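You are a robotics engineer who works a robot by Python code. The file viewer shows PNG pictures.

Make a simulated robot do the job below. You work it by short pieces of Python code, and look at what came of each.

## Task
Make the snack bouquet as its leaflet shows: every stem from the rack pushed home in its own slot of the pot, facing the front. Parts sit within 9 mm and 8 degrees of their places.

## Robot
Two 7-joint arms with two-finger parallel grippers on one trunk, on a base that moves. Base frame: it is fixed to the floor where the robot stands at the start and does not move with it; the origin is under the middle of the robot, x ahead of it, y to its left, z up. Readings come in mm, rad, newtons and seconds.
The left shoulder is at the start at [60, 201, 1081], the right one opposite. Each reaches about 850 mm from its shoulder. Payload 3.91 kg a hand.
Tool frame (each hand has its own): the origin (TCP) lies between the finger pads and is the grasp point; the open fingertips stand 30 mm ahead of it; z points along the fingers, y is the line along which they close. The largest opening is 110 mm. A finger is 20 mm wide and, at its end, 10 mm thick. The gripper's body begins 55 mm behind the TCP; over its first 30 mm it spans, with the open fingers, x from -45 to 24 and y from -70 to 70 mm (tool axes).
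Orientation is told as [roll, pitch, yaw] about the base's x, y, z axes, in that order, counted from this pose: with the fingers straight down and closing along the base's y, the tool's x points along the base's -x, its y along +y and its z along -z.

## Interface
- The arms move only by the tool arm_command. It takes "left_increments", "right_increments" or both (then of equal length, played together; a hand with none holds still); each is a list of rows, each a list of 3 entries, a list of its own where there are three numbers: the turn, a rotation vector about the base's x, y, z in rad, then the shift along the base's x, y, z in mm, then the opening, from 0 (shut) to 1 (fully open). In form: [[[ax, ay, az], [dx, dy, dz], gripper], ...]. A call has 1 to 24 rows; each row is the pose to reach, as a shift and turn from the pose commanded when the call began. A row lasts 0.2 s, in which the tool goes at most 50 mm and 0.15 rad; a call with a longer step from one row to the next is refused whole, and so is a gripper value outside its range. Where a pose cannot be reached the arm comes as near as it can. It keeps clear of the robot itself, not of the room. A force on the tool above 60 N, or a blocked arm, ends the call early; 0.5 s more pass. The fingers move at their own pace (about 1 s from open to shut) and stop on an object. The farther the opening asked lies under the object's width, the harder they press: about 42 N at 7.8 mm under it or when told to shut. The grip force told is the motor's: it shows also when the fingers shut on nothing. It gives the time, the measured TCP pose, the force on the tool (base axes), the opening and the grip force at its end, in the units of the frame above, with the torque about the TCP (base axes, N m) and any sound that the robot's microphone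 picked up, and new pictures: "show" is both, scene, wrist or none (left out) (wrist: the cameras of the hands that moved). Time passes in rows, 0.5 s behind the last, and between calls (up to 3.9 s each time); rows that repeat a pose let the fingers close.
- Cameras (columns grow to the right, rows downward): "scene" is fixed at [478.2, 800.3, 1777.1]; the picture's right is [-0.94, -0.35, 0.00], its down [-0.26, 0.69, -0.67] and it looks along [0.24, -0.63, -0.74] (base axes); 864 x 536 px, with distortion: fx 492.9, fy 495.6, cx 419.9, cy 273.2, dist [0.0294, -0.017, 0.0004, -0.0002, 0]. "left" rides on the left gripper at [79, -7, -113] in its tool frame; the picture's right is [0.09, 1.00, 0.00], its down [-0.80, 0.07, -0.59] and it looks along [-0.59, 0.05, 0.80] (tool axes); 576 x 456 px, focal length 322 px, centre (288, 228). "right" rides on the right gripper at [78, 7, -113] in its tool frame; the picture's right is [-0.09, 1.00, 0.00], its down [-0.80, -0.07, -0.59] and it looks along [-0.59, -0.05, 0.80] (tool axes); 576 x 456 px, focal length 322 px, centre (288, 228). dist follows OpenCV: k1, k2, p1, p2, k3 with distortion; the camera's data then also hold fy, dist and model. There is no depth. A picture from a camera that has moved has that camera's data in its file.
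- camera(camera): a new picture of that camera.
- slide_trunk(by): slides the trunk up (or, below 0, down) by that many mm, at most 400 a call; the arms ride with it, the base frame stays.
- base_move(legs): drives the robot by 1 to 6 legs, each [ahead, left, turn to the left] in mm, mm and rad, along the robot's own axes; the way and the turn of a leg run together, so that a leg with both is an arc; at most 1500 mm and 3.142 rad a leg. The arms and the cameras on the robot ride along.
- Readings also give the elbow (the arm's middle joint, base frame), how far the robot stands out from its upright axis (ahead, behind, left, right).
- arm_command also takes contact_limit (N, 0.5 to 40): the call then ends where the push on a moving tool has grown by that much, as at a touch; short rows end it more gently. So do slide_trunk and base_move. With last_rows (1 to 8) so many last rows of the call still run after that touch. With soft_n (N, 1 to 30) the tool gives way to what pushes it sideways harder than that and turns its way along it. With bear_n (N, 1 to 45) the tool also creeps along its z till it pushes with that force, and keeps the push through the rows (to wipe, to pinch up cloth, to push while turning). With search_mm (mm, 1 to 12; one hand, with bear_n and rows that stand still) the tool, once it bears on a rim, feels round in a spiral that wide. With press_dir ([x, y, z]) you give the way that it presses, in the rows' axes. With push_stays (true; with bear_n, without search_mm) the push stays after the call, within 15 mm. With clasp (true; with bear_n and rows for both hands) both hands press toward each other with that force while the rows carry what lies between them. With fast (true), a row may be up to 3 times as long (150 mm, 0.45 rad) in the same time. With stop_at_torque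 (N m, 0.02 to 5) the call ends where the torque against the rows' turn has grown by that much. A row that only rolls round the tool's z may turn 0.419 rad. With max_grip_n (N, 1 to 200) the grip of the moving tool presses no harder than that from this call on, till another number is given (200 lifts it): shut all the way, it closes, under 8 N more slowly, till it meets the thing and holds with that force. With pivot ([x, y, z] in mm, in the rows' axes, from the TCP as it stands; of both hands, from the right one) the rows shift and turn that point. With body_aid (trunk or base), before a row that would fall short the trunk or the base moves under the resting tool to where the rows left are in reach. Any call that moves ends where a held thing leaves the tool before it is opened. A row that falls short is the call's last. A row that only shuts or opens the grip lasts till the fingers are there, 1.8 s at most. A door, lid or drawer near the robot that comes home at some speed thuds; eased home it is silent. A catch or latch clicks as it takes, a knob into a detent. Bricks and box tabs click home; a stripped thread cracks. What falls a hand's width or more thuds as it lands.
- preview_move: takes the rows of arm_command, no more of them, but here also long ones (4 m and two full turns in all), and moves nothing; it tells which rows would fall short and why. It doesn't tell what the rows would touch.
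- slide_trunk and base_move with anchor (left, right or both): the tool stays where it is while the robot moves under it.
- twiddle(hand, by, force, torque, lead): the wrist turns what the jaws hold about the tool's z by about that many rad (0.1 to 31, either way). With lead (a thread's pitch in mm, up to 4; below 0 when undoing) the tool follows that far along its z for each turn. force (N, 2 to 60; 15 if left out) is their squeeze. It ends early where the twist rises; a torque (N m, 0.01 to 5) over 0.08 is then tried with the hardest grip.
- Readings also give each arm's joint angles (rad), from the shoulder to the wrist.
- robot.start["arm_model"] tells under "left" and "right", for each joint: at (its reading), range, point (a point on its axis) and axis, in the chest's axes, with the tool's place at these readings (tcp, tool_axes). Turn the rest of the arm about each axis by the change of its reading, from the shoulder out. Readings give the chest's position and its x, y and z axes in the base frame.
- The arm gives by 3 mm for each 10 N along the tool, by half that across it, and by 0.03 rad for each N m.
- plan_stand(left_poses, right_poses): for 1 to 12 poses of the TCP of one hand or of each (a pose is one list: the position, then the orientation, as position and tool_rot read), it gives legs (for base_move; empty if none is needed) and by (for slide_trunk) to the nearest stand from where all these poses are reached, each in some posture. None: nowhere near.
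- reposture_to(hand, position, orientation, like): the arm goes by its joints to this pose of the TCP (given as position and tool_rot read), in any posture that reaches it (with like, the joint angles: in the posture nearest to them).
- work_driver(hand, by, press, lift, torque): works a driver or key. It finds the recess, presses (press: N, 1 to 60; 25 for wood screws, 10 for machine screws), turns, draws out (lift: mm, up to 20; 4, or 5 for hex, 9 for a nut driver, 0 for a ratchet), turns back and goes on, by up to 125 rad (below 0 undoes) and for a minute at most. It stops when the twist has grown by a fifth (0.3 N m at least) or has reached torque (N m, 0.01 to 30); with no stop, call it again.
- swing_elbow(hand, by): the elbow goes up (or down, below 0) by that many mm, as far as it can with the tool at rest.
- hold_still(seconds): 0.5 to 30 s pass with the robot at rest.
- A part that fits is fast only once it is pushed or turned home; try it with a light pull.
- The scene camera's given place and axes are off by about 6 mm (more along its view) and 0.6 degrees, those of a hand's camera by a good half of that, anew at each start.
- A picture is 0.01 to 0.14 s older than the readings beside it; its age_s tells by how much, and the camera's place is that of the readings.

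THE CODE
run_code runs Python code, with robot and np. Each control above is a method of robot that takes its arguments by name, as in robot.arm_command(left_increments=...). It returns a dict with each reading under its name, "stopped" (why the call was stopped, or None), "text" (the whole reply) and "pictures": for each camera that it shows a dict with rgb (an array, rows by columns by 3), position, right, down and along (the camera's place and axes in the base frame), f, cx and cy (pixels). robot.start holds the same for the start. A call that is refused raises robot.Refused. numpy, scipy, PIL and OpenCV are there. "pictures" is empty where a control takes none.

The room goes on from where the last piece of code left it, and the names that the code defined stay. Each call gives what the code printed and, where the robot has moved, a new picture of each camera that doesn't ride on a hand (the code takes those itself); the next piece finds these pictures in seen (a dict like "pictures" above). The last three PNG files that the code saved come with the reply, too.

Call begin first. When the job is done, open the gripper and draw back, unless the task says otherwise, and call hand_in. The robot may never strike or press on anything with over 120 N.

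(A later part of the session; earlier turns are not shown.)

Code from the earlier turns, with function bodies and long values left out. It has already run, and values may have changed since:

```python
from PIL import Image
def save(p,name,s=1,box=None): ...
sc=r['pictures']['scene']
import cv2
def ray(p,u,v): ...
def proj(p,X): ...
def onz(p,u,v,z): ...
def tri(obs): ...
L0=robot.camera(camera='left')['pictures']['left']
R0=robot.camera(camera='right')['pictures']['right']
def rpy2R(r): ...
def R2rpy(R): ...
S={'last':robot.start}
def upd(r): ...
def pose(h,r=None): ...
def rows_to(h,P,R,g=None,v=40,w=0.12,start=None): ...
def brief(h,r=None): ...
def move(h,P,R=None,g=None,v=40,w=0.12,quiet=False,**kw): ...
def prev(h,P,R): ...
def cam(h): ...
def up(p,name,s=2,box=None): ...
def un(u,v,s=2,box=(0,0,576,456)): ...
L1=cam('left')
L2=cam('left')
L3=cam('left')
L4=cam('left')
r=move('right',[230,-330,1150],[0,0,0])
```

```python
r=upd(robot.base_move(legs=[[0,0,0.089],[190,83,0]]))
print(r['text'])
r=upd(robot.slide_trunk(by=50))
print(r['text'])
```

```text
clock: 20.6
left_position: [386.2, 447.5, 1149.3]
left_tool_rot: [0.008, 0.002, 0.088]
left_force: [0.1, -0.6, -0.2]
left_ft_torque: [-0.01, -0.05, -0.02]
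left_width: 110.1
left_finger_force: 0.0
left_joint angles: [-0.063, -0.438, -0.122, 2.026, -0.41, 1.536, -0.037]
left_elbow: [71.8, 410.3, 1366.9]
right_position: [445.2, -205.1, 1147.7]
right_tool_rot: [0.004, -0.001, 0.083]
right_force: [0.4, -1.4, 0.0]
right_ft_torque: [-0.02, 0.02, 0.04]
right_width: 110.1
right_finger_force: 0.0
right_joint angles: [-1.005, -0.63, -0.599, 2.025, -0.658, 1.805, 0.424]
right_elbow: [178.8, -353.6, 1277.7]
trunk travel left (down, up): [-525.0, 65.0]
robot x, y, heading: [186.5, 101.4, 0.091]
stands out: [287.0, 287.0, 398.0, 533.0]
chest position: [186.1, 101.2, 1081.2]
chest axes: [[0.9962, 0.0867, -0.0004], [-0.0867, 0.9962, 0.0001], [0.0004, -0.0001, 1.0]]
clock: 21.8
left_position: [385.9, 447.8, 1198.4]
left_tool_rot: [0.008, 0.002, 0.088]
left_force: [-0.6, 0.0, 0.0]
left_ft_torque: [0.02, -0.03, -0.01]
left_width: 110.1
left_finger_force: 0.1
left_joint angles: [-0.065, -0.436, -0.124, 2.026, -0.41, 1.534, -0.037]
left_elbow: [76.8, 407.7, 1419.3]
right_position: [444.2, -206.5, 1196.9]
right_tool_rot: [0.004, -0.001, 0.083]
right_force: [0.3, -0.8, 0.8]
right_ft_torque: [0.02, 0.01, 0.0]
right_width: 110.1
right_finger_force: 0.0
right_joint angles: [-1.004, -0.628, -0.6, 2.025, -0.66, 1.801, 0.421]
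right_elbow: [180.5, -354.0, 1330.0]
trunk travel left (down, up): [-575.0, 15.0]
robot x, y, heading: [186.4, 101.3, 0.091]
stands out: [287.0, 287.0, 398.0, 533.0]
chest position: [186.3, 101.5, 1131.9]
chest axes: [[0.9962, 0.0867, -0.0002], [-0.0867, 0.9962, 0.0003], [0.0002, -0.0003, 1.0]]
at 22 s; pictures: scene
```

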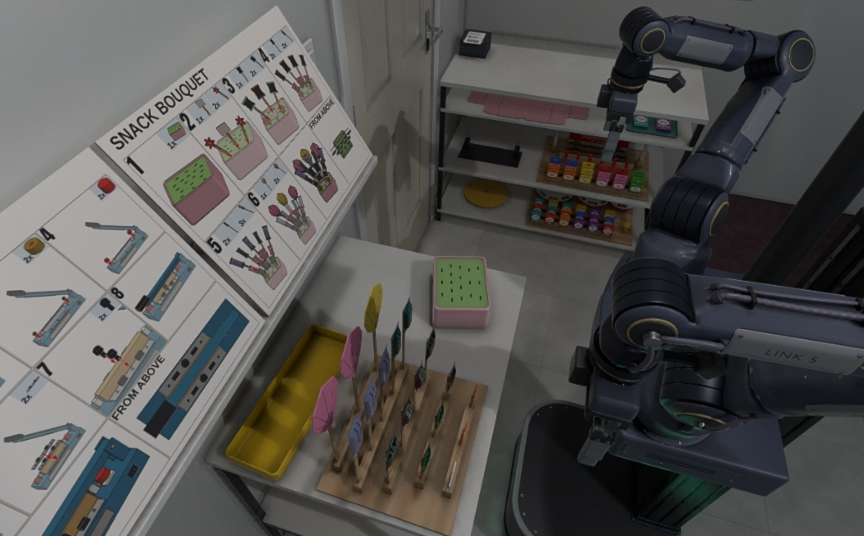

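```python
move('left',[500,400,1330],[0,-0.5,0.087])
r=move('left',[770,360,1370],[0,-0.95,0.087])
L3=cam('left'); up(L3,'l.png',3,(0,0,576,270))
r=move('left',[790,190,1370],[0,-0.95,0.087])
L4=cam('left'); up(L4,'l2.png',3,(0,0,576,270))
r=move('left',[810,260,1470],[0,-1.0,0.087])
L5=cam('left'); up(L5,'l3.png',3,(0,0,576,270))
```

```text
left p [497.7, 401.7, 1330.5] rot [0.003, -0.5, 0.084] F [-0.1, -0.2, 0.7] T [-0.02, 0.02, 0.01] w 110.1 gf 0.1 stop None t 24.1
left p [772.5, 359.3, 1369.7] rot [-0.007, -0.95, 0.093] F [0.0, 0.2, 0.5] T [-0.01, -0.03, 0.02] w 110.1 gf 0.0 stop None t 26.1
left p [789.4, 191.6, 1370.2] rot [0.003, -0.945, 0.085] F [-0.5, 0.3, 0.7] T [0.02, 0.02, 0.01] w 110.1 gf 0.1 stop None t 28.3
left p [810.0, 259.3, 1471.0] rot [-0.003, -1.002, 0.085] F [0.1, 0.8, -0.1] T [0.0, -0.02, -0.01] w 110.1 gf 0.2 stop None t 29.6
at 30 s; pictures: scene, l.png, l2.png, l3.png
```

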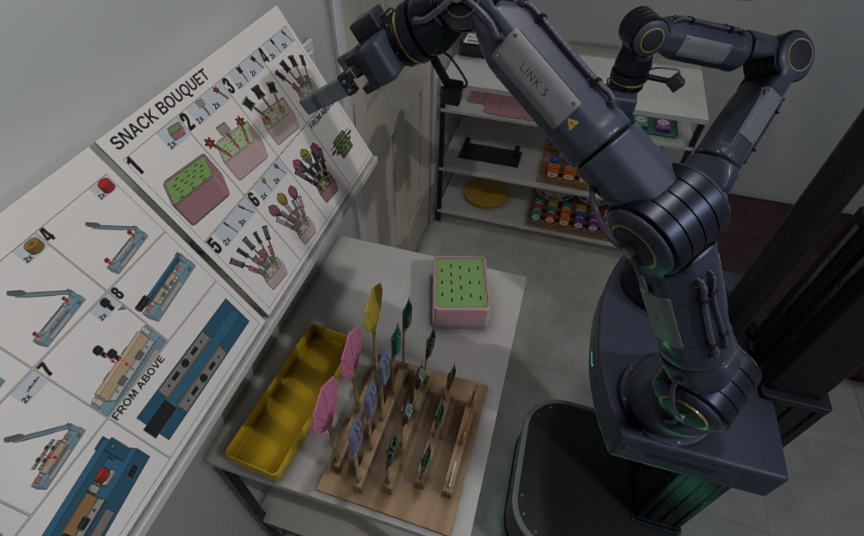

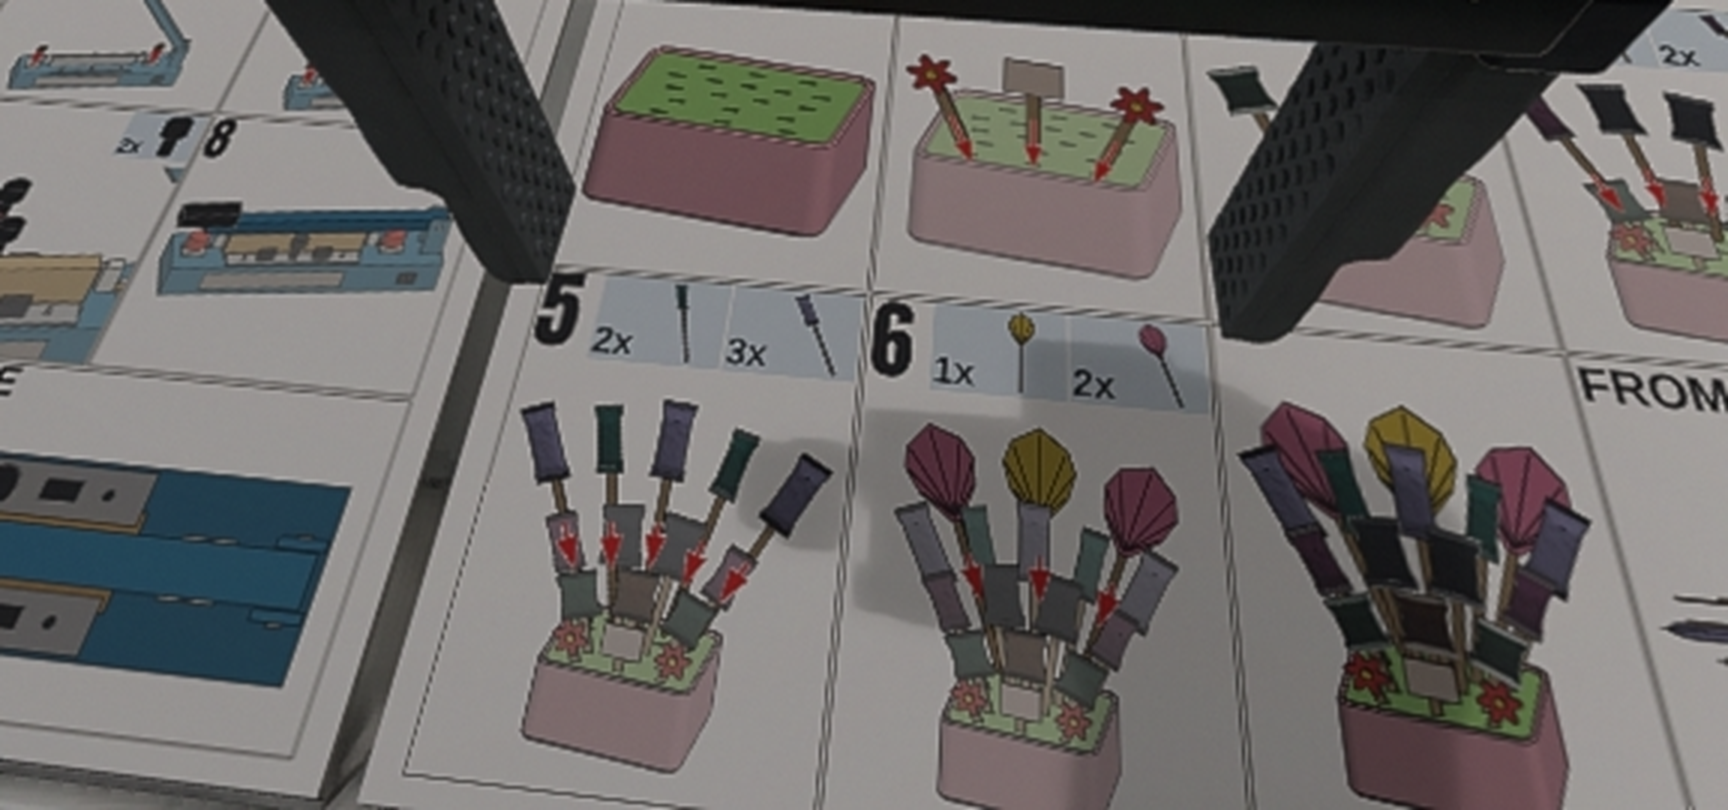

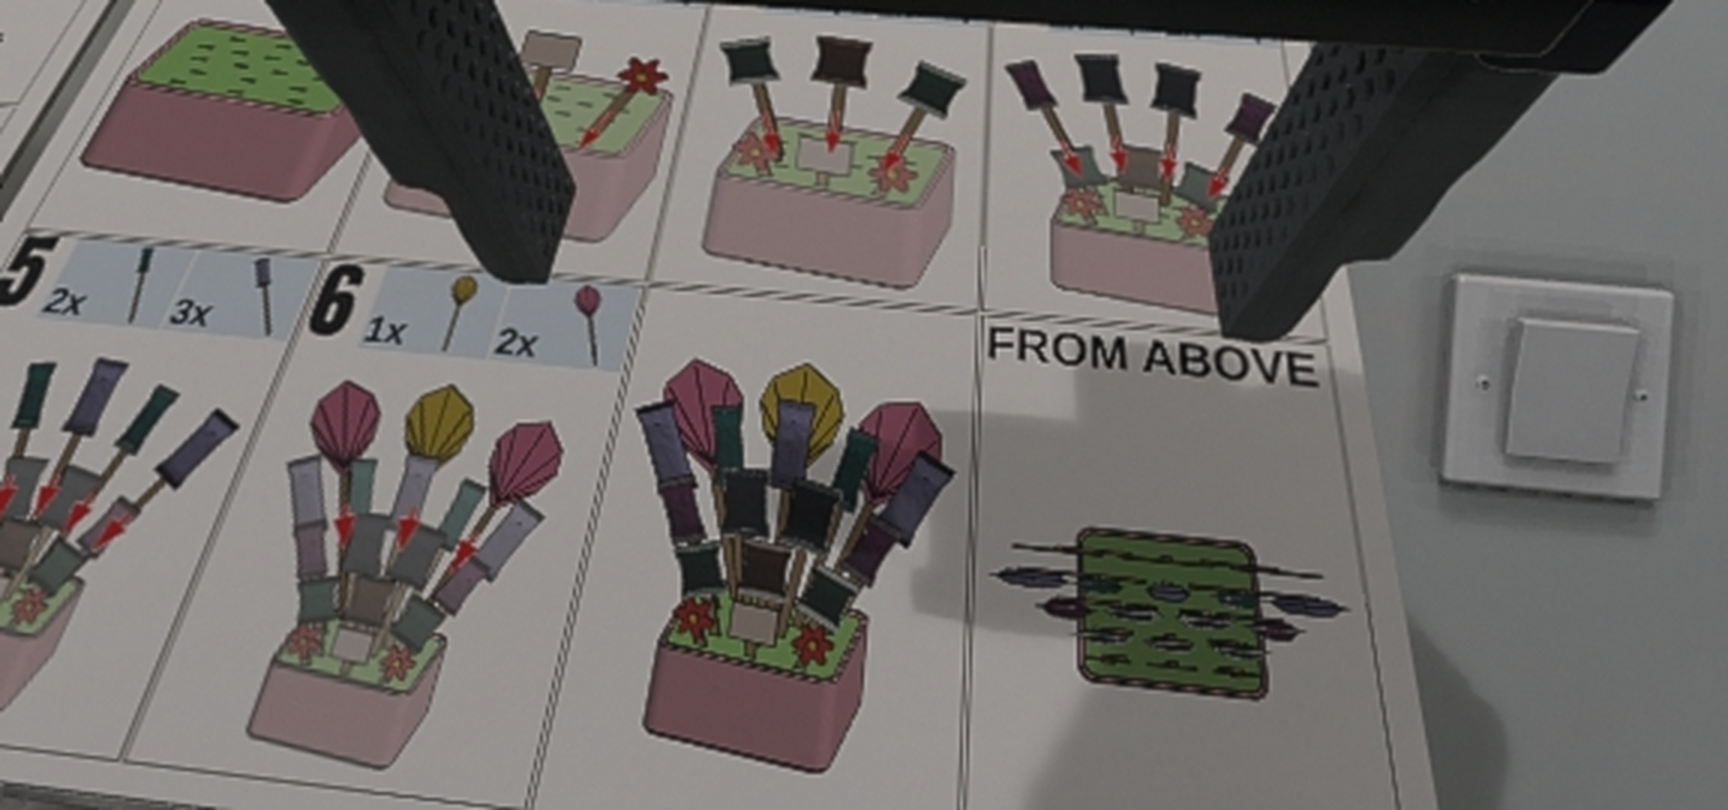

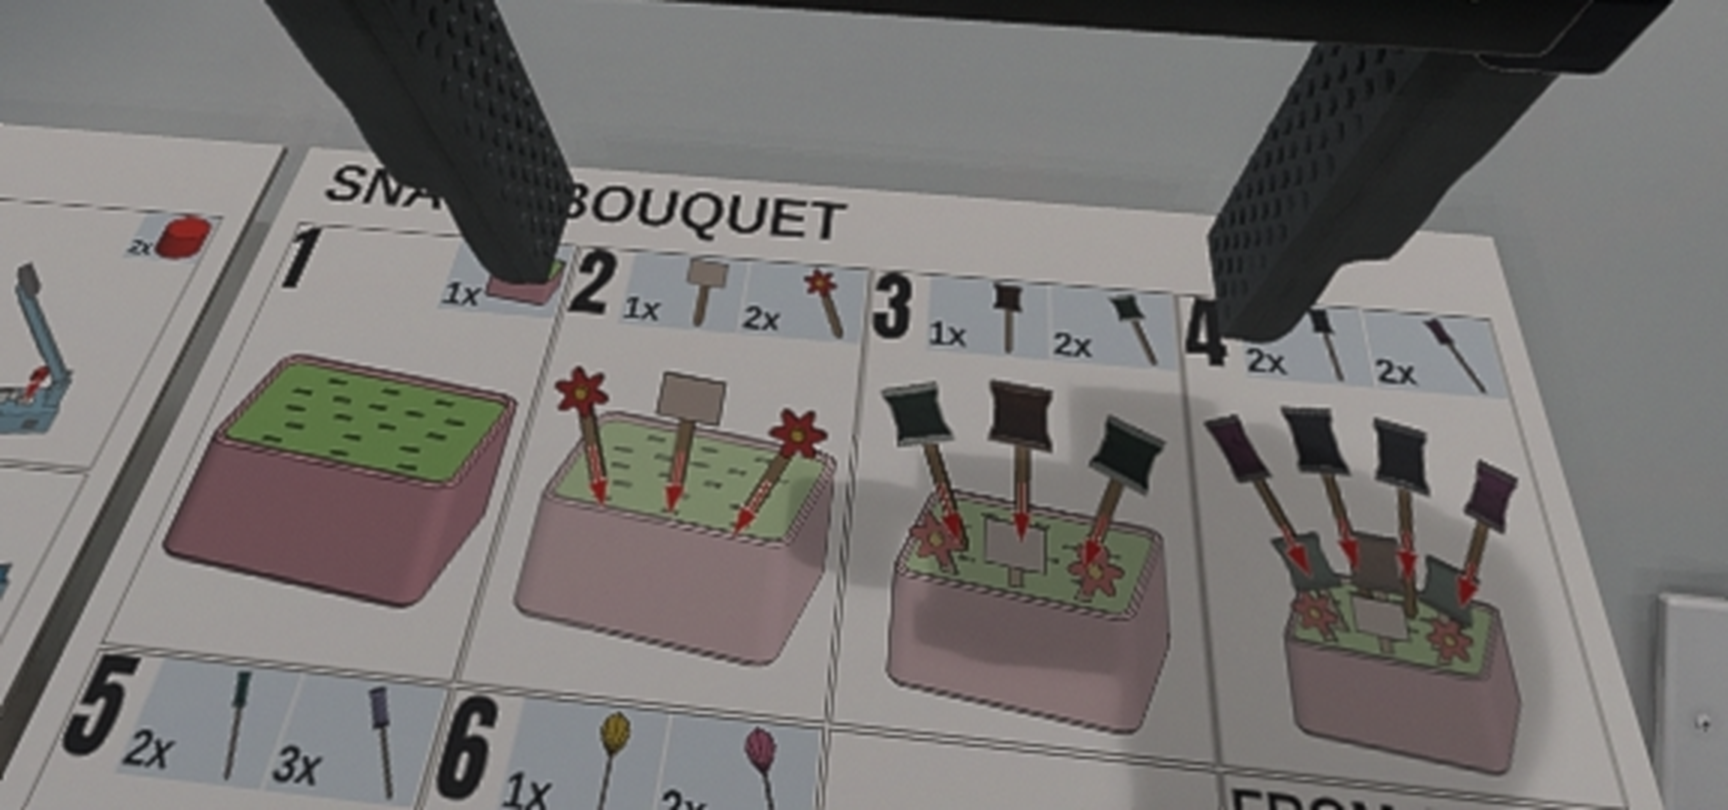

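```python
B=(0,0,576,270)
U=lambda u,v:un(u,v,3,B)
pts=[tri([(L3,*U(869,292)),(L4,*U(327,255)),(L5,*U(455,684))]),
tri([(L3,*U(1566,354)),(L4,*U(981,315)),(L5,*U(1219,767))]),
tri([(L4,*U(645,286)),(L5,*U(828,723))]),
tri([(L5,*U(573,246)),(L2,*U(625,271)),(L1,*U(792,192))]),
tri([(L3,*U(1040,430)),(L4,*U(452,386))]),
tri([(L3,*U(675,772)),(L4,*U(1,1))]) ]
for p in pts: print(p)
a,b,c,d=[p[0] for p in pts[:4]]
ex=(b-a)/np.linalg.norm(b-a); ey=(a-d); ey-=ex*(ey@ex); ey/=np.linalg.norm(ey)
print(ex,ey,np.cross(ex,ey))
def warp(p,o,ex,ey,x0,x1,y0,y1,s):
    xs=np.arange(x0,x1,1/s);ys=np.arange(y0,y1,1/s)
    XX,YY=np.meshgrid(xs,ys)
    P=o+XX.reshape(-1,1)*ex+YY.reshape(-1,1)*ey
    Xc=P-p['position']
    if 'dist' in p: uv=proj(p,P)
    else:
        z=Xc@p['along']; uv=np.stack([p['cx']+p['f']*(Xc@p['right'])/z,p['cy']+p['f']*(Xc@p['down'])/z],1)
    m=uv.reshape(XX.shape+(2,)).astype(np.float32)
    return cv2.remap(p['rgb'],m[...,0],m[...,1],cv2.INTER_CUBIC)
Image.fromarray(warp(L5,a,ex,ey,0,300,-140,0,6)).save('l.png')
Image.fromarray(warp(L3,a,ex,ey,-100,100,0,140,8)).save('l2.png')
Image.fromarray(warp(L4,a,ex,ey,95,295,0,140,8)).save('l3.png')
LF=(a,ex,ey)
```

```text
(array([ 926.239,  374.52 , 1324.438]), [0.1, 0.3, 0.4])
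(array([ 941.001,  173.045, 1323.76 ]), [0.8, 1.3, 1.2])
(array([ 936.641,  274.879, 1322.935]), [0.9, 0.9])
(array([ 985.64 ,  378.201, 1437.056]), [1.6, 0.6, 1.4])
(array([ 911.195,  321.689, 1293.121]), [0.1, 0.1])
(array([ 736.842,  334.009, 1352.094]), [50.4, 50.4])
[ 0.073 -0.997 -0.003] [-0.466 -0.031 -0.884] [ 0.882  0.066 -0.467]
at 30 s; pictures: l.png, l2.png, l3.png
```

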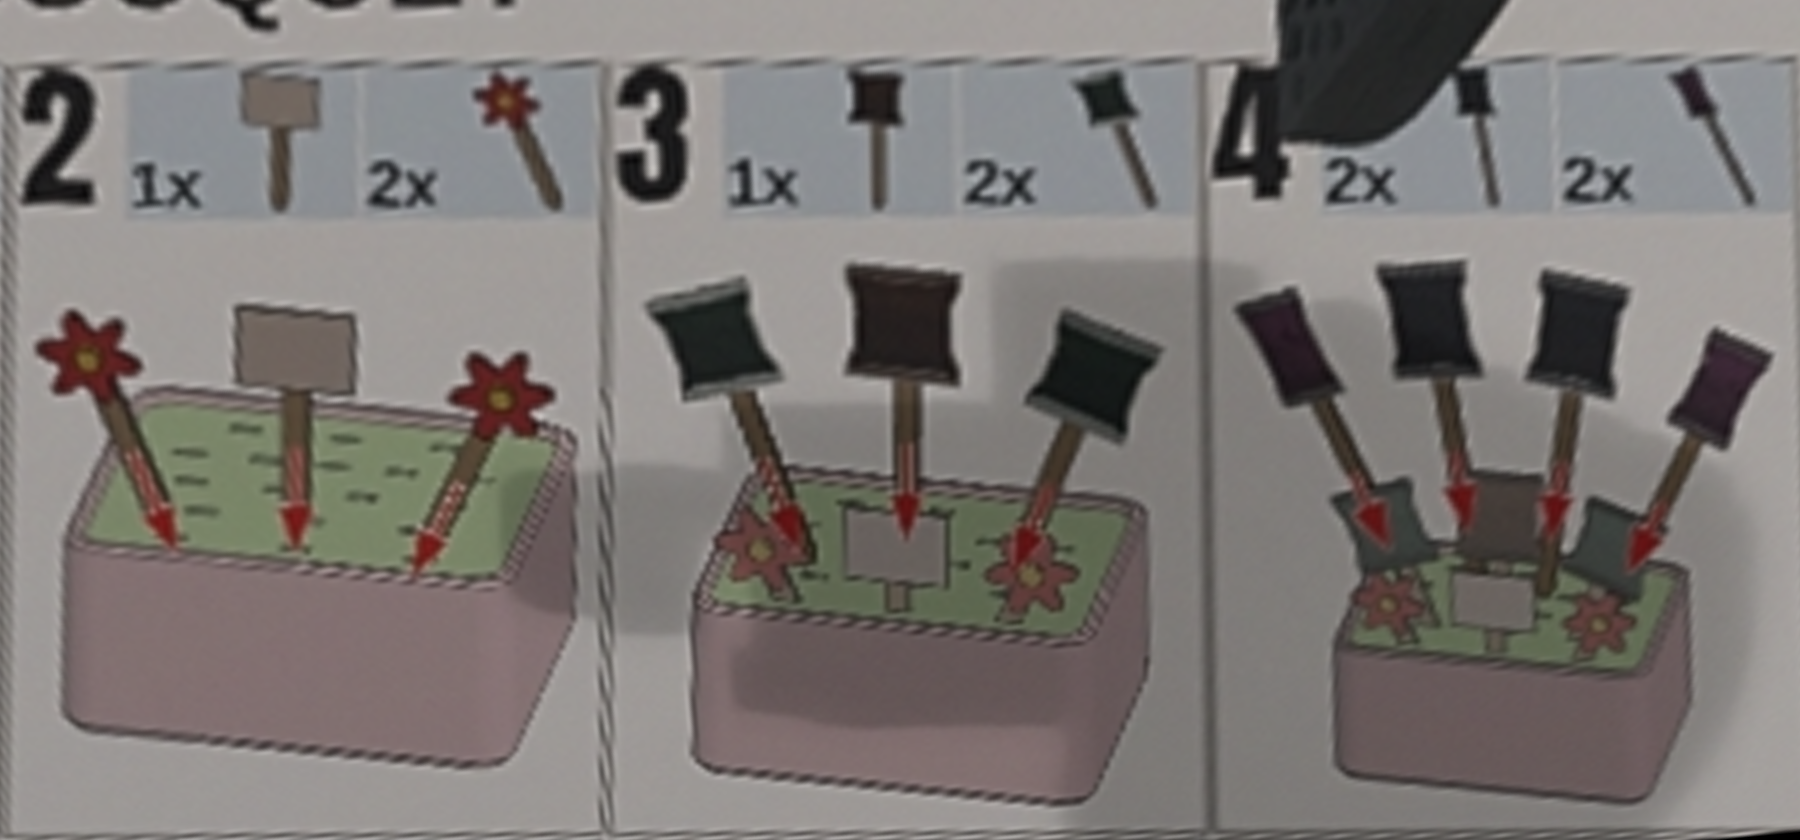

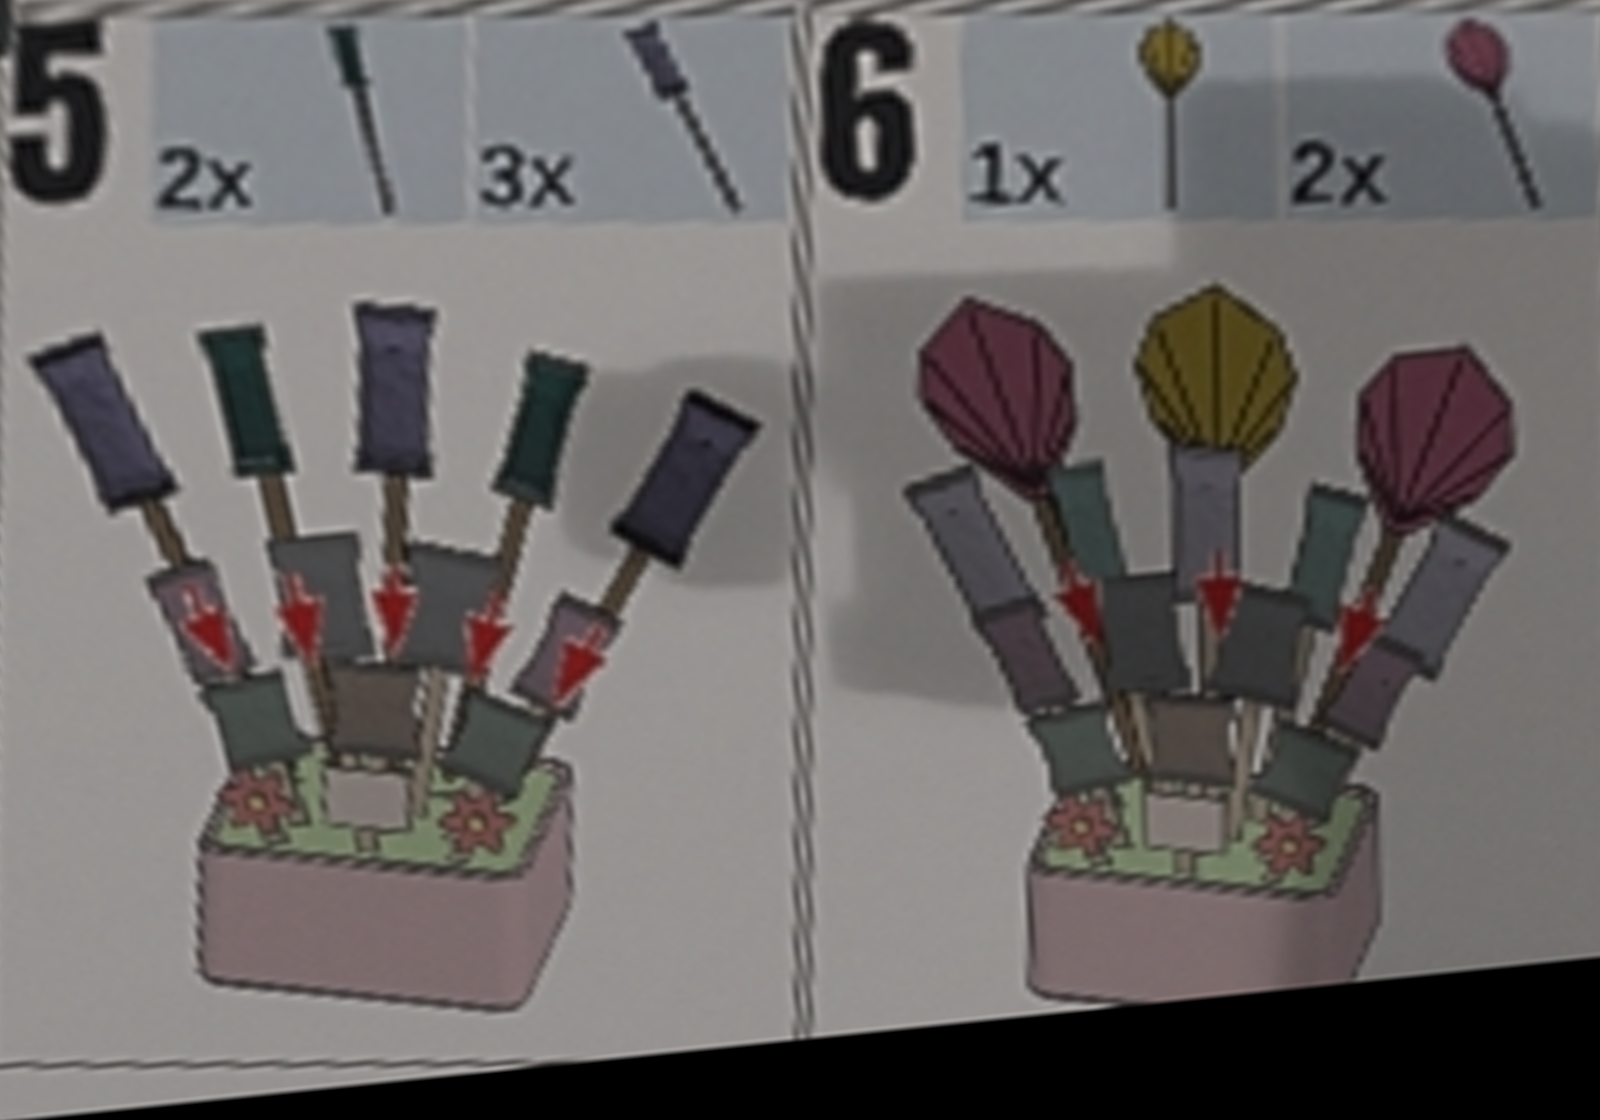

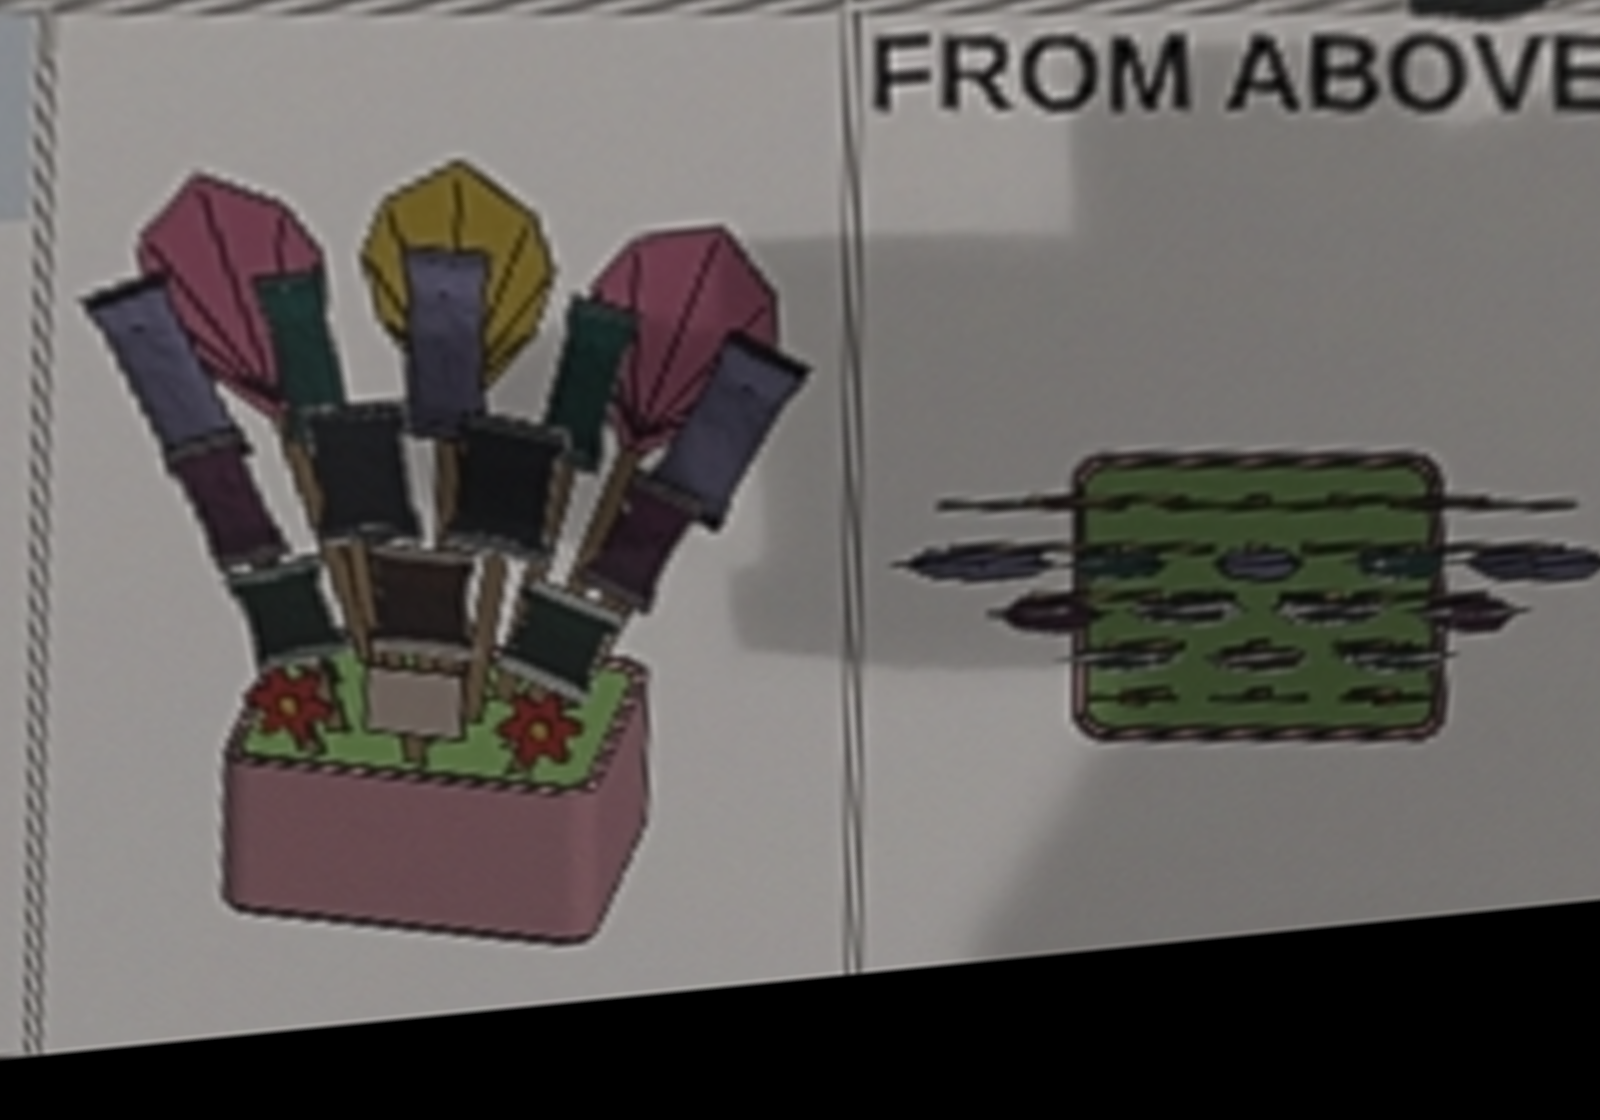

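```python
f5=lambda u,v:(240+u/5-.5,120+v/5-.5); f4=lambda u,v:(290+u/4-.5,230+v/4-.5)
for a_,b_ in [((353,486),(752,153)),((648,369),(762,272)),((483,673),(607,161)),((705,596),(609,258))]:
    print(tri([(R0,*f5(*a_)),(sc,*f4(*b_))]))
move('left',[600,200,1300],[0,-0.3,0.087])
move('right',[420,-300,1200],[0,0,0.087])
r=move('left',[640,0,1030],[0,0.25,0])
PV={'left':[],'right':[]}
def snap(h):
    r=robot.camera(camera=h); p=r['pictures'][h]
    rr=upd(robot.hold_still(seconds=0.5)); 
    r=robot.camera(camera=h); p=dict(r['pictures'][h]); p['tcp'],p['R']=pose(h,rr); p['hand']=h
    return p
p=snap('left'); PV['left'].append(p); up(p,'l.png',3,(0,0,576,270))
print(robot.camera(camera='left').keys())
print({k:v for k,v in p.items() if k!='rgb'})
```

```text
(array([644.175, -36.994, 871.509]), [5.1, 5.1])
(array([611.956,  51.991, 869.03 ]), [4.6, 4.6])
(array([725.582,   2.88 , 872.215]), [4.0, 4.0])
(array([699.537,  75.414, 870.818]), [4.2, 4.2])
left p [598.1, 199.0, 1300.0] rot [0.005, -0.307, 0.085] F [-0.9, 0.0, -0.2] T [0.0, 0.0, -0.02] w 110.1 gf 0.0 stop None t 31.5
right p [418.5, -300.4, 1198.3] rot [0.004, -0.001, 0.083] F [-0.6, 0.6, 0.0] T [0.02, -0.01, 0.0] w 110.1 gf 0.0 stop None t 33.1
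left p [638.7, 2.1, 1027.7] rot [-0.001, 0.25, 0.004] F [0.3, -0.4, 0.1] T [0.0, 0.04, -0.01] w 110.1 gf 0.0 stop None t 35.5
dict_keys(['stopped', 'text', 'taken', 'pictures'])
{'position': array([ 590.5,   -5.3, 1158.1]), 'right': array([-0.09 ,  0.996,  0.021]), 'down': array([0.922, 0.076, 0.379]), 'along': array([ 0.376,  0.053, -0.925]), 'f': 321.7, 'cx': 288.0, 'cy': 228.0, 'age_s': 0.092, 'tcp': array([ 642. ,    3.9, 1027.8]), 'R': array([[-0.969, -0.004, -0.247],
       [-0.004,  1.   , -0.002],
       [ 0.247, -0.001, -0.969]]), 'hand': 'left'}
at 36 s; pictures: scene, l.png
```

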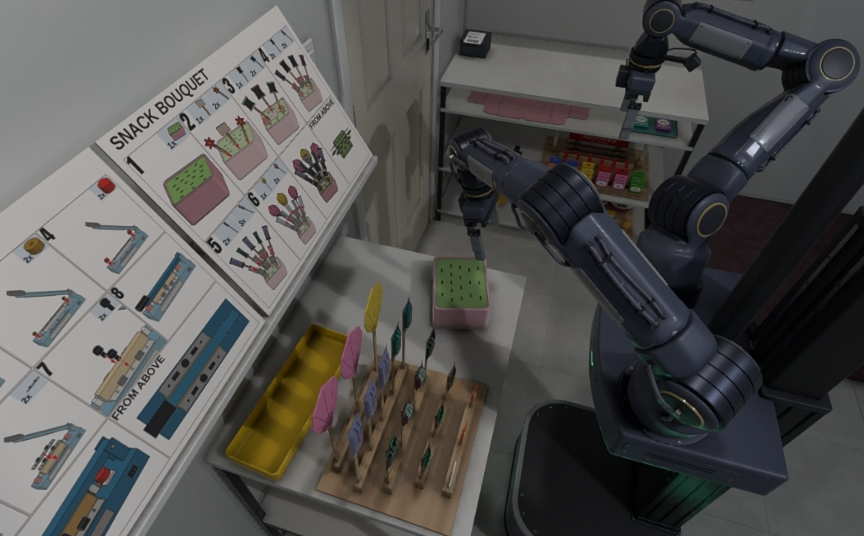

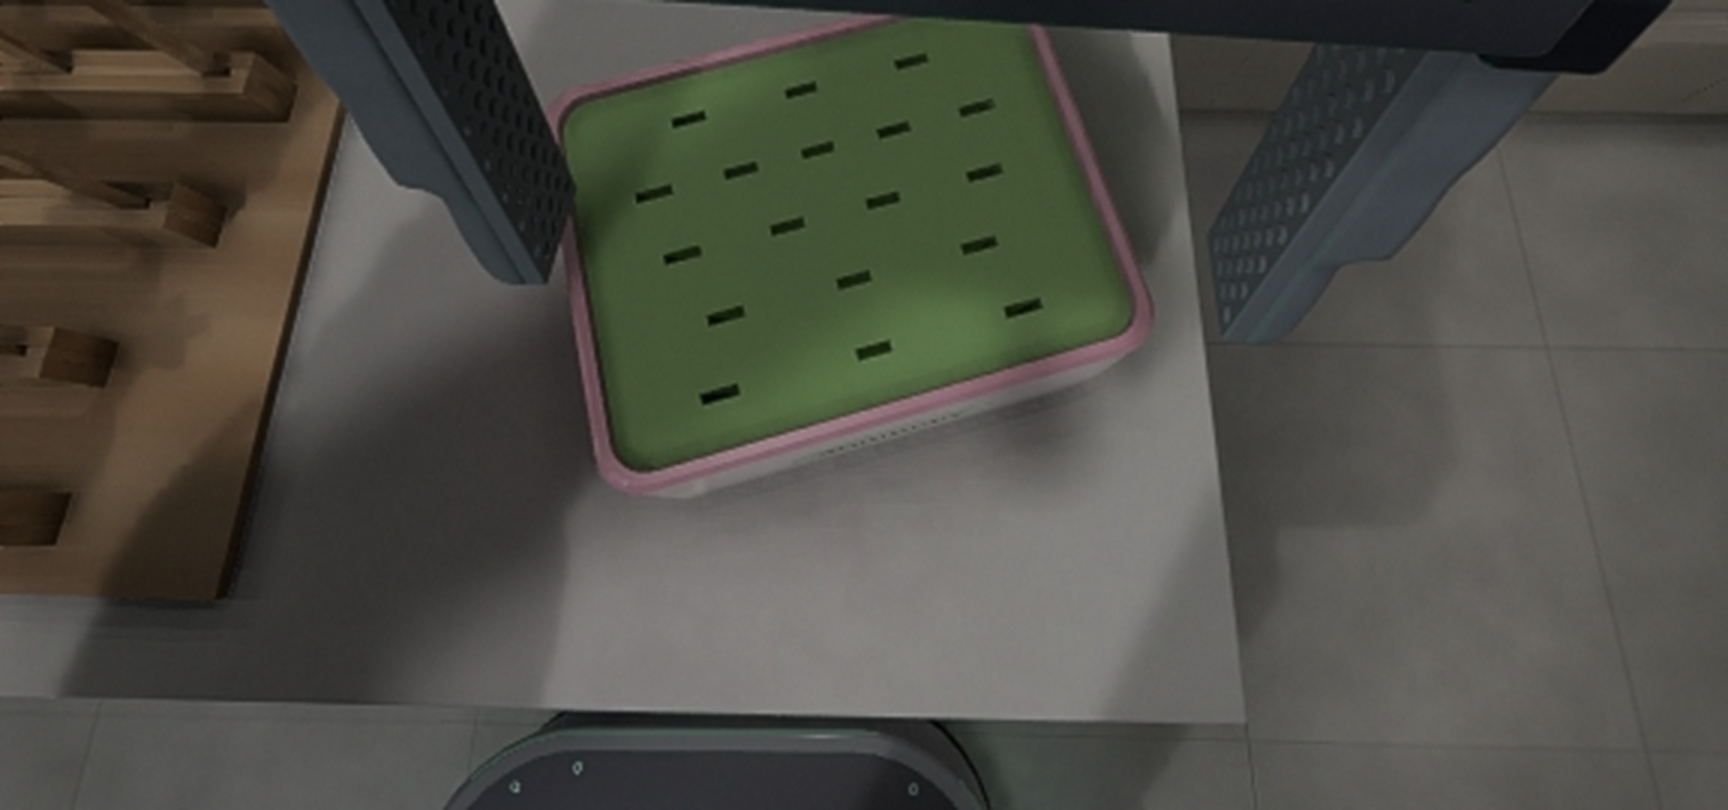

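```python
from scipy import ndimage as ndi
def slots_in(p,dbg=False):
    im=p['rgb'].astype(float)
    g=(im[...,1]>im[...,0]*1.12)&(im[...,1]>im[...,2]*1.25)&(im[...,1]>45)
    g=ndi.binary_opening(g,iterations=1)
    lab,n=ndi.label(g)
    if n==0: return []
    k=np.argmax(ndi.sum(g,lab,range(1,n+1)))+1
    m=ndi.binary_fill_holes(ndi.binary_closing(lab==k,iterations=2))
    Gc=im[...,1]
    bg=ndi.median_filter(Gc,size=17)
    dk=np.clip(1-Gc/np.maximum(bg,1),0,1)*ndi.binary_erosion(m,iterations=2)
    lab,n=ndi.label(dk>0.3)
    out=[]
    for i in range(1,n+1):
        mm=lab==i
        if mm.sum()<8: continue
        mm=ndi.binary_dilation(mm,iterations=1)
        w=np.clip(dk,0,0.55)*mm; yy,xx=np.nonzero(mm); ww=w[yy,xx]
        out.append((float((xx*ww).sum()/ww.sum()),float((yy*ww).sum()/ww.sum()),float(ww.sum())))
    return out
for i in range(4):
    r=upd(robot.hold_still(seconds=0.5)); p=cam('left'); s=np.array(slots_in(p)); print(r['left_position'],r['left_tool_rot'],p['position'],len(s),s[:,:2].mean(0),r['left_joint angles'])
for i in range(6):
    robot.arm_command(left_increments=[[[0,0,0],[0,0,10],1]])
    r=upd(robot.arm_command(left_increments=[[[0,0,0],[0,0,-10],1]]));  p=cam('left'); s=np.array(slots_in(p)); print(r['left_position'],r['left_tool_rot'],p['position'],len(s),s[:,:2].mean(0))
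    r=upd(robot.hold_still(seconds=0.5)); p=cam('left'); s=np.array(slots_in(p)); print('  ',r['left_position'],r['left_tool_rot'],p['position'],len(s),s[:,:2].mean(0),r['left_joint angles'])
```

```text
[642.0, 3.9, 1027.9] [-0.001, 0.25, 0.004] [ 590.5   -5.3 1158.1] 18 [297.765 199.501] [-0.548, 1.126, 0.281, 1.066, -0.354, 1.426, 0.824]
[642.0, 3.9, 1027.9] [-0.001, 0.25, 0.004] [ 590.5   -5.3 1158.2] 18 [297.748 199.489] [-0.548, 1.126, 0.281, 1.066, -0.354, 1.426, 0.824]
[642.0, 3.9, 1027.9] [-0.001, 0.25, 0.004] [ 590.5   -5.3 1158.1] 18 [297.766 199.508] [-0.548, 1.126, 0.281, 1.066, -0.354, 1.426, 0.824]
[642.0, 3.9, 1027.9] [-0.001, 0.25, 0.004] [ 590.5   -5.3 1158.1] 18 [297.758 199.51 ] [-0.548, 1.126, 0.281, 1.066, -0.354, 1.426, 0.824]
[639.8, 2.5, 1027.8] [0.001, 0.249, 0.005] [ 590.4   -4.8 1155.7] 18 [298.529 200.145]
   [640.0, 2.4, 1028.2] [-0.001, 0.249, 0.005] [ 590.4   -4.8 1156.1] 18 [298.701 199.59 ] [-0.552, 1.127, 0.279, 1.063, -0.351, 1.428, 0.824]
[641.9, 1.9, 1030.2] [0.001, 0.25, 0.005] [ 592.1   -4.9 1157.6] 18 [299.088 198.265]
   [641.8, 1.7, 1030.6] [-0.001, 0.25, 0.005] [ 591.8   -5.  1157.9] 18 [299.48  198.002] [-0.555, 1.129, 0.276, 1.052, -0.349, 1.435, 0.82]
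[642.7, 1.9, 1028.4] [-0.002, 0.248, 0.004] [ 591.6   -5.2 1157.1] 18 [298.971 197.881]
   [642.6, 1.9, 1028.2] [-0.002, 0.248, 0.005] [ 591.6   -5.2 1157. ] 18 [298.908 197.731] [-0.541, 1.133, 0.302, 1.052, -0.372, 1.436, 0.831]
[641.9, 1.6, 1027.1] [-0.003, 0.248, 0.006] [ 593.8   -6.2 1157.1] 18 [299.953 197.683]
   [641.9, 1.7, 1027.5] [-0.003, 0.248, 0.006] [ 593.6   -6.1 1157.5] 18 [299.892 197.338] [-0.545, 1.134, 0.298, 1.047, -0.368, 1.44, 0.829]
[641.5, 1.3, 1029.1] [-0.003, 0.248, 0.006] [ 592.7   -5.  1158.2] 18 [299.186 198.088]
   [641.4, 1.2, 1029.4] [-0.003, 0.248, 0.006] [ 592.5   -5.1 1158.5] 18 [299.478 198.336] [-0.545, 1.131, 0.297, 1.052, -0.367, 1.436, 0.831]
[642.4, 1.9, 1029.4] [-0.001, 0.25, 0.006] [ 593.    -4.7 1157.9] 18 [299.11  198.373]
   [641.4, 1.8, 1029.1] [-0.001, 0.25, 0.006] [ 593.1   -4.9 1156.8] 18 [299.302 197.619] [-0.545, 1.133, 0.293, 1.051, -0.365, 1.436, 0.827]
at 49 s; pictures: scene
```

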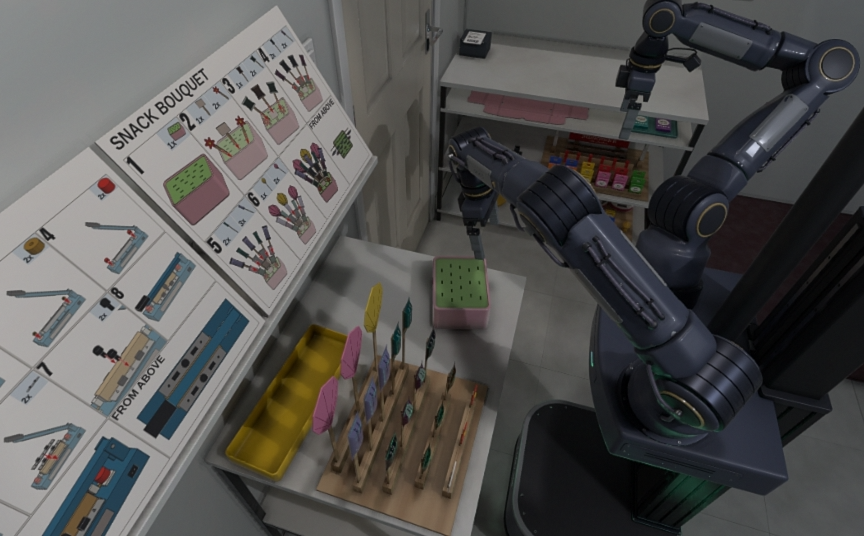

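```python
PC=np.array([668,22,871.])
CAMP={'left':np.array([79,-7,-113.]),'right':np.array([78,7,-113.])}
def lookpose(h,T,dist,yaw,pitch,ang=0.36,roll=0):
    R=rpy2R([roll,pitch,yaw])
    d=np.array([-np.sin(ang),0,np.cos(ang)])
    return np.array(T)-R@(CAMP[h]+d*dist),R
def snap(h):
    rr=upd(robot.hold_still(seconds=0.5))
    p=dict(robot.camera(camera=h)['pictures'][h]); p['tcp'],p['R']=pose(h,rr); p['hand']=h
    return p
def montage(ps,name,s=1,box=(0,0,576,270),cols=3):
    ims=[Image.fromarray(p['rgb']).crop(box) for p in ps]
    ims=[i.resize((int(i.width*s),int(i.height*s)),Image.LANCZOS).rotate(180) for i in ims]
    w,hh=ims[0].size; M=Image.new('RGB',(w*min(cols,len(ims)),hh*((len(ims)+cols-1)//cols)))
    for k,i in enumerate(ims): M.paste(i,(w*(k%cols),hh*(k//cols)))
    M.save(name)
PV={'left':[],'right':[]}
for (dist,yaw,pitch,roll) in [(270,0.3,0.3,0),(260,0.3,-0.2,0),(300,-0.4,0.0,0),(260,-1.1,0.2,0),(260,-1.1,-0.15,0),(330,0.2,0.1,0.3),(260,1.0,0.1,0),(260,1.7,0.3,0),(280,1.7,-0.15,0)]:
    P,R=lookpose('left',PC,dist,yaw,pitch,roll=roll)
    r=move('left',P,R,quiet=True)
    p=snap('left'); PV['left'].append(p)
    print(P,p['tcp'],R2rpy(p['R']),len(slots_in(p)),S['last']['left_joint angles'])
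montage(PV['left'],'l.png')
```

```text
[ 690.663   36.338 1009.215] [ 690.    34.8 1009.5] [-0.001  0.3    0.297] 18 [-0.449, 1.196, 0.241, 0.922, -0.291, 1.454, 0.942]
[629.405  17.389 996.234] [631.3  16.9 995.8] [ 0.006 -0.196  0.299] 18 [-0.745, 0.97, 0.058, 1.492, -0.593, 0.918, 1.381]
[ 646.15    38.838 1038.769] [ 646.3   39.5 1039.8] [-0.005 -0.002 -0.399] 18 [-0.504, 0.942, 0.307, 1.354, -0.552, 1.176, 0.529]
[ 680.386   13.097 1001.237] [ 679.8   12.  1001.5] [-0.002  0.197 -1.1  ] 18 [-0.543, 1.244, 0.367, 0.955, -0.675, 1.48, -0.188]
[659.757  53.628 997.988] [661.7  53.5 997.3] [ 0.006 -0.147 -1.098] 18 [-0.312, 0.97, 0.449, 1.484, -0.73, 0.96, -0.108]
[ 660.353  -31.78  1062.941] [ 658.6  -32.1 1062.4] [0.299 0.101 0.197] 18 [-0.773, 1.319, 0.134, 0.627, -0.44, 1.777, 1.002]
[ 662.371   26.189 1001.939] [ 661.1   27.3 1001.8] [0.    0.095 1.006] 17 [-0.6, 1.021, 0.059, 1.286, -0.269, 1.065, 1.721]
[657.646  47.364 999.233] [658.7  48.2 999.5] [-0.005  0.302  1.697] 18 [-0.552, 0.887, -0.014, 1.532, -0.059, 0.733, 2.192]
[ 666.43   -20.245 1015.443] [ 666.7  -21.9 1014.1] [ 0.004 -0.154  1.701] 18 [-0.857, 1.211, -0.183, 0.963, -0.183, 1.339, 2.45]
at 68 s; pictures: scene, l.png
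```

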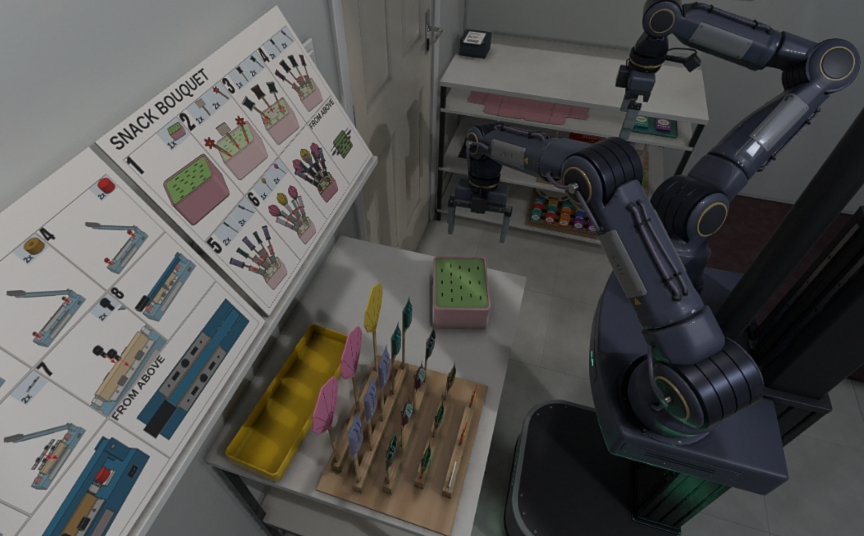

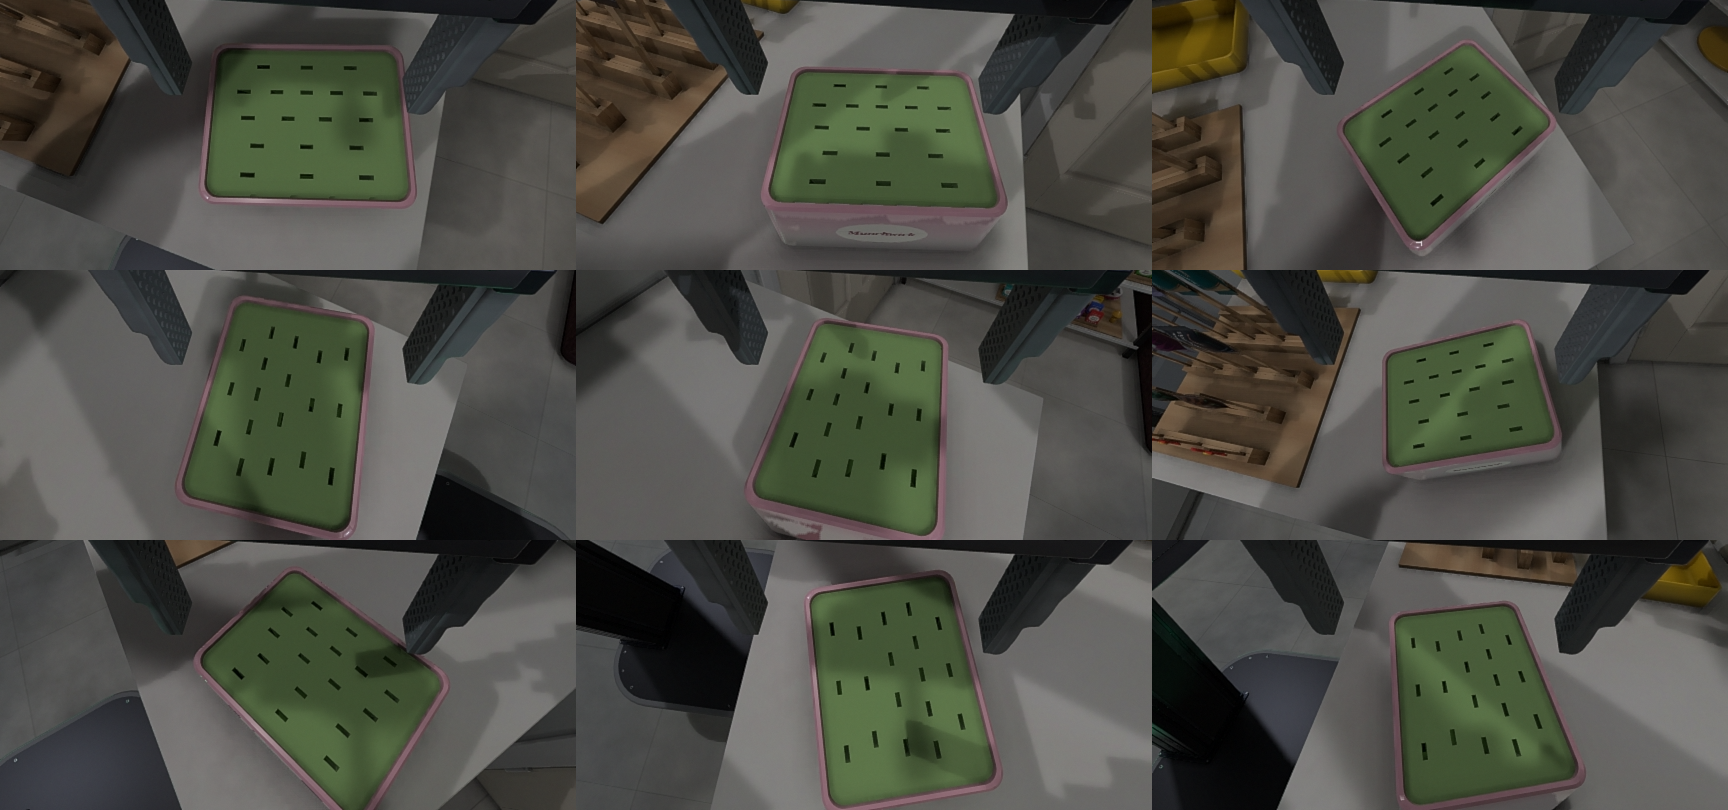

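```python
move('left',[560,100,1200],[0,0,0.8])
move('left',[480,400,1220],[0,0,0.087])
move('right',[560,-100,1150],[0,0,0.087])
for (dist,yaw,pitch,roll) in [(270,0.3,0.3,0),(260,0.3,-0.2,0),(300,-0.4,0.0,0),(260,-1.1,0.2,0),(330,0.2,0.1,0.3),(260,1.0,0.1,0),(260,1.7,0.2,0),(300,1.7,-0.4,0),(300,2.4,-0.2,0)]:
    P,R=lookpose('right',PC,dist,yaw,pitch,roll=roll)
    r=move('right',P,R,quiet=True)
    p=snap('right'); PV['right'].append(p)
    print(P,p['tcp'],R2rpy(p['R']),len(slots_in(p)),S['last']['right_joint angles'])
montage(PV['right'],'l.png')
```

```text
left p [557.9, 99.9, 1202.1] rot [0.003, 0.002, 0.798] F [-1.0, -0.6, -1.1] T [-0.01, -0.02, -0.01] w 110.1 gf 0.2 stop None t 70.5
left p [479.4, 400.6, 1218.3] rot [-0.005, -0.001, 0.085] F [-0.5, -0.3, -0.5] T [0.02, 0.01, 0.0] w 110.1 gf 0.0 stop None t 73.2
right p [562.0, -97.8, 1150.5] rot [-0.004, 0.0, 0.094] F [0.6, 0.0, -0.3] T [-0.03, 0.0, 0.03] w 110.1 gf 0.1 stop None t 75.9
[ 693.887   22.681 1009.511] [ 692.5   20.9 1011.4] [-0.003  0.302  0.302] 18 [-0.508, 0.906, -0.496, 1.342, 0.024, 1.319, -0.058]
[632.606   3.724 996.035] [631.6   2.3 994.6] [ 0.004 -0.201  0.295] 18 [-0.681, 0.572, -0.579, 2.023, -0.068, 0.483, 0.014]
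[ 639.777   26.333 1038.769] [ 641.1   26.6 1038.4] [-0.002  0.002 -0.401] 18 [-0.866, 0.681, -0.782, 1.777, 0.145, 0.92, 0.588]
[ 667.465    7.62  1001.435] [ 666.4    7.1 1000.7] [-0.002  0.194 -1.094] 18 [-0.665, 0.791, -0.796, 1.689, 0.445, 0.972, 0.935]
[ 661.63   -45.168 1058.924] [ 661.9  -44.1 1059.8] [0.302 0.106 0.195] 18 [-0.367, 0.548, -0.508, 1.627, 0.202, 1.161, -0.258]
[ 673.614   17.787 1002.039] [ 673.6   19.4 1000.6] [0.008 0.099 1.004] 18 [-0.541, 0.752, -0.417, 1.627, -0.145, 0.969, -0.607]
[ 673.322   35.37  1001.435] [ 673.6   35.7 1002.3] [-0.004  0.2    1.699] 18 [-0.553, 0.761, -0.3, 1.646, -0.391, 0.962, -1.042]
[ 686.645  -67.17  1014.746] [ 686.   -70.7 1015.9] [-0.005 -0.405  1.701] 18 [0.14, 0.557, -0.01, 1.649, 0.07, 0.956, -1.801]
[ 717.312  -13.677 1029.925] [ 717.7  -13.2 1028.4] [ 0.005 -0.194  2.402] 18 [-0.07, 0.719, 0.037, 1.407, -0.234, 1.182, -2.086]
at 98 s; pictures: scene, l.png
```

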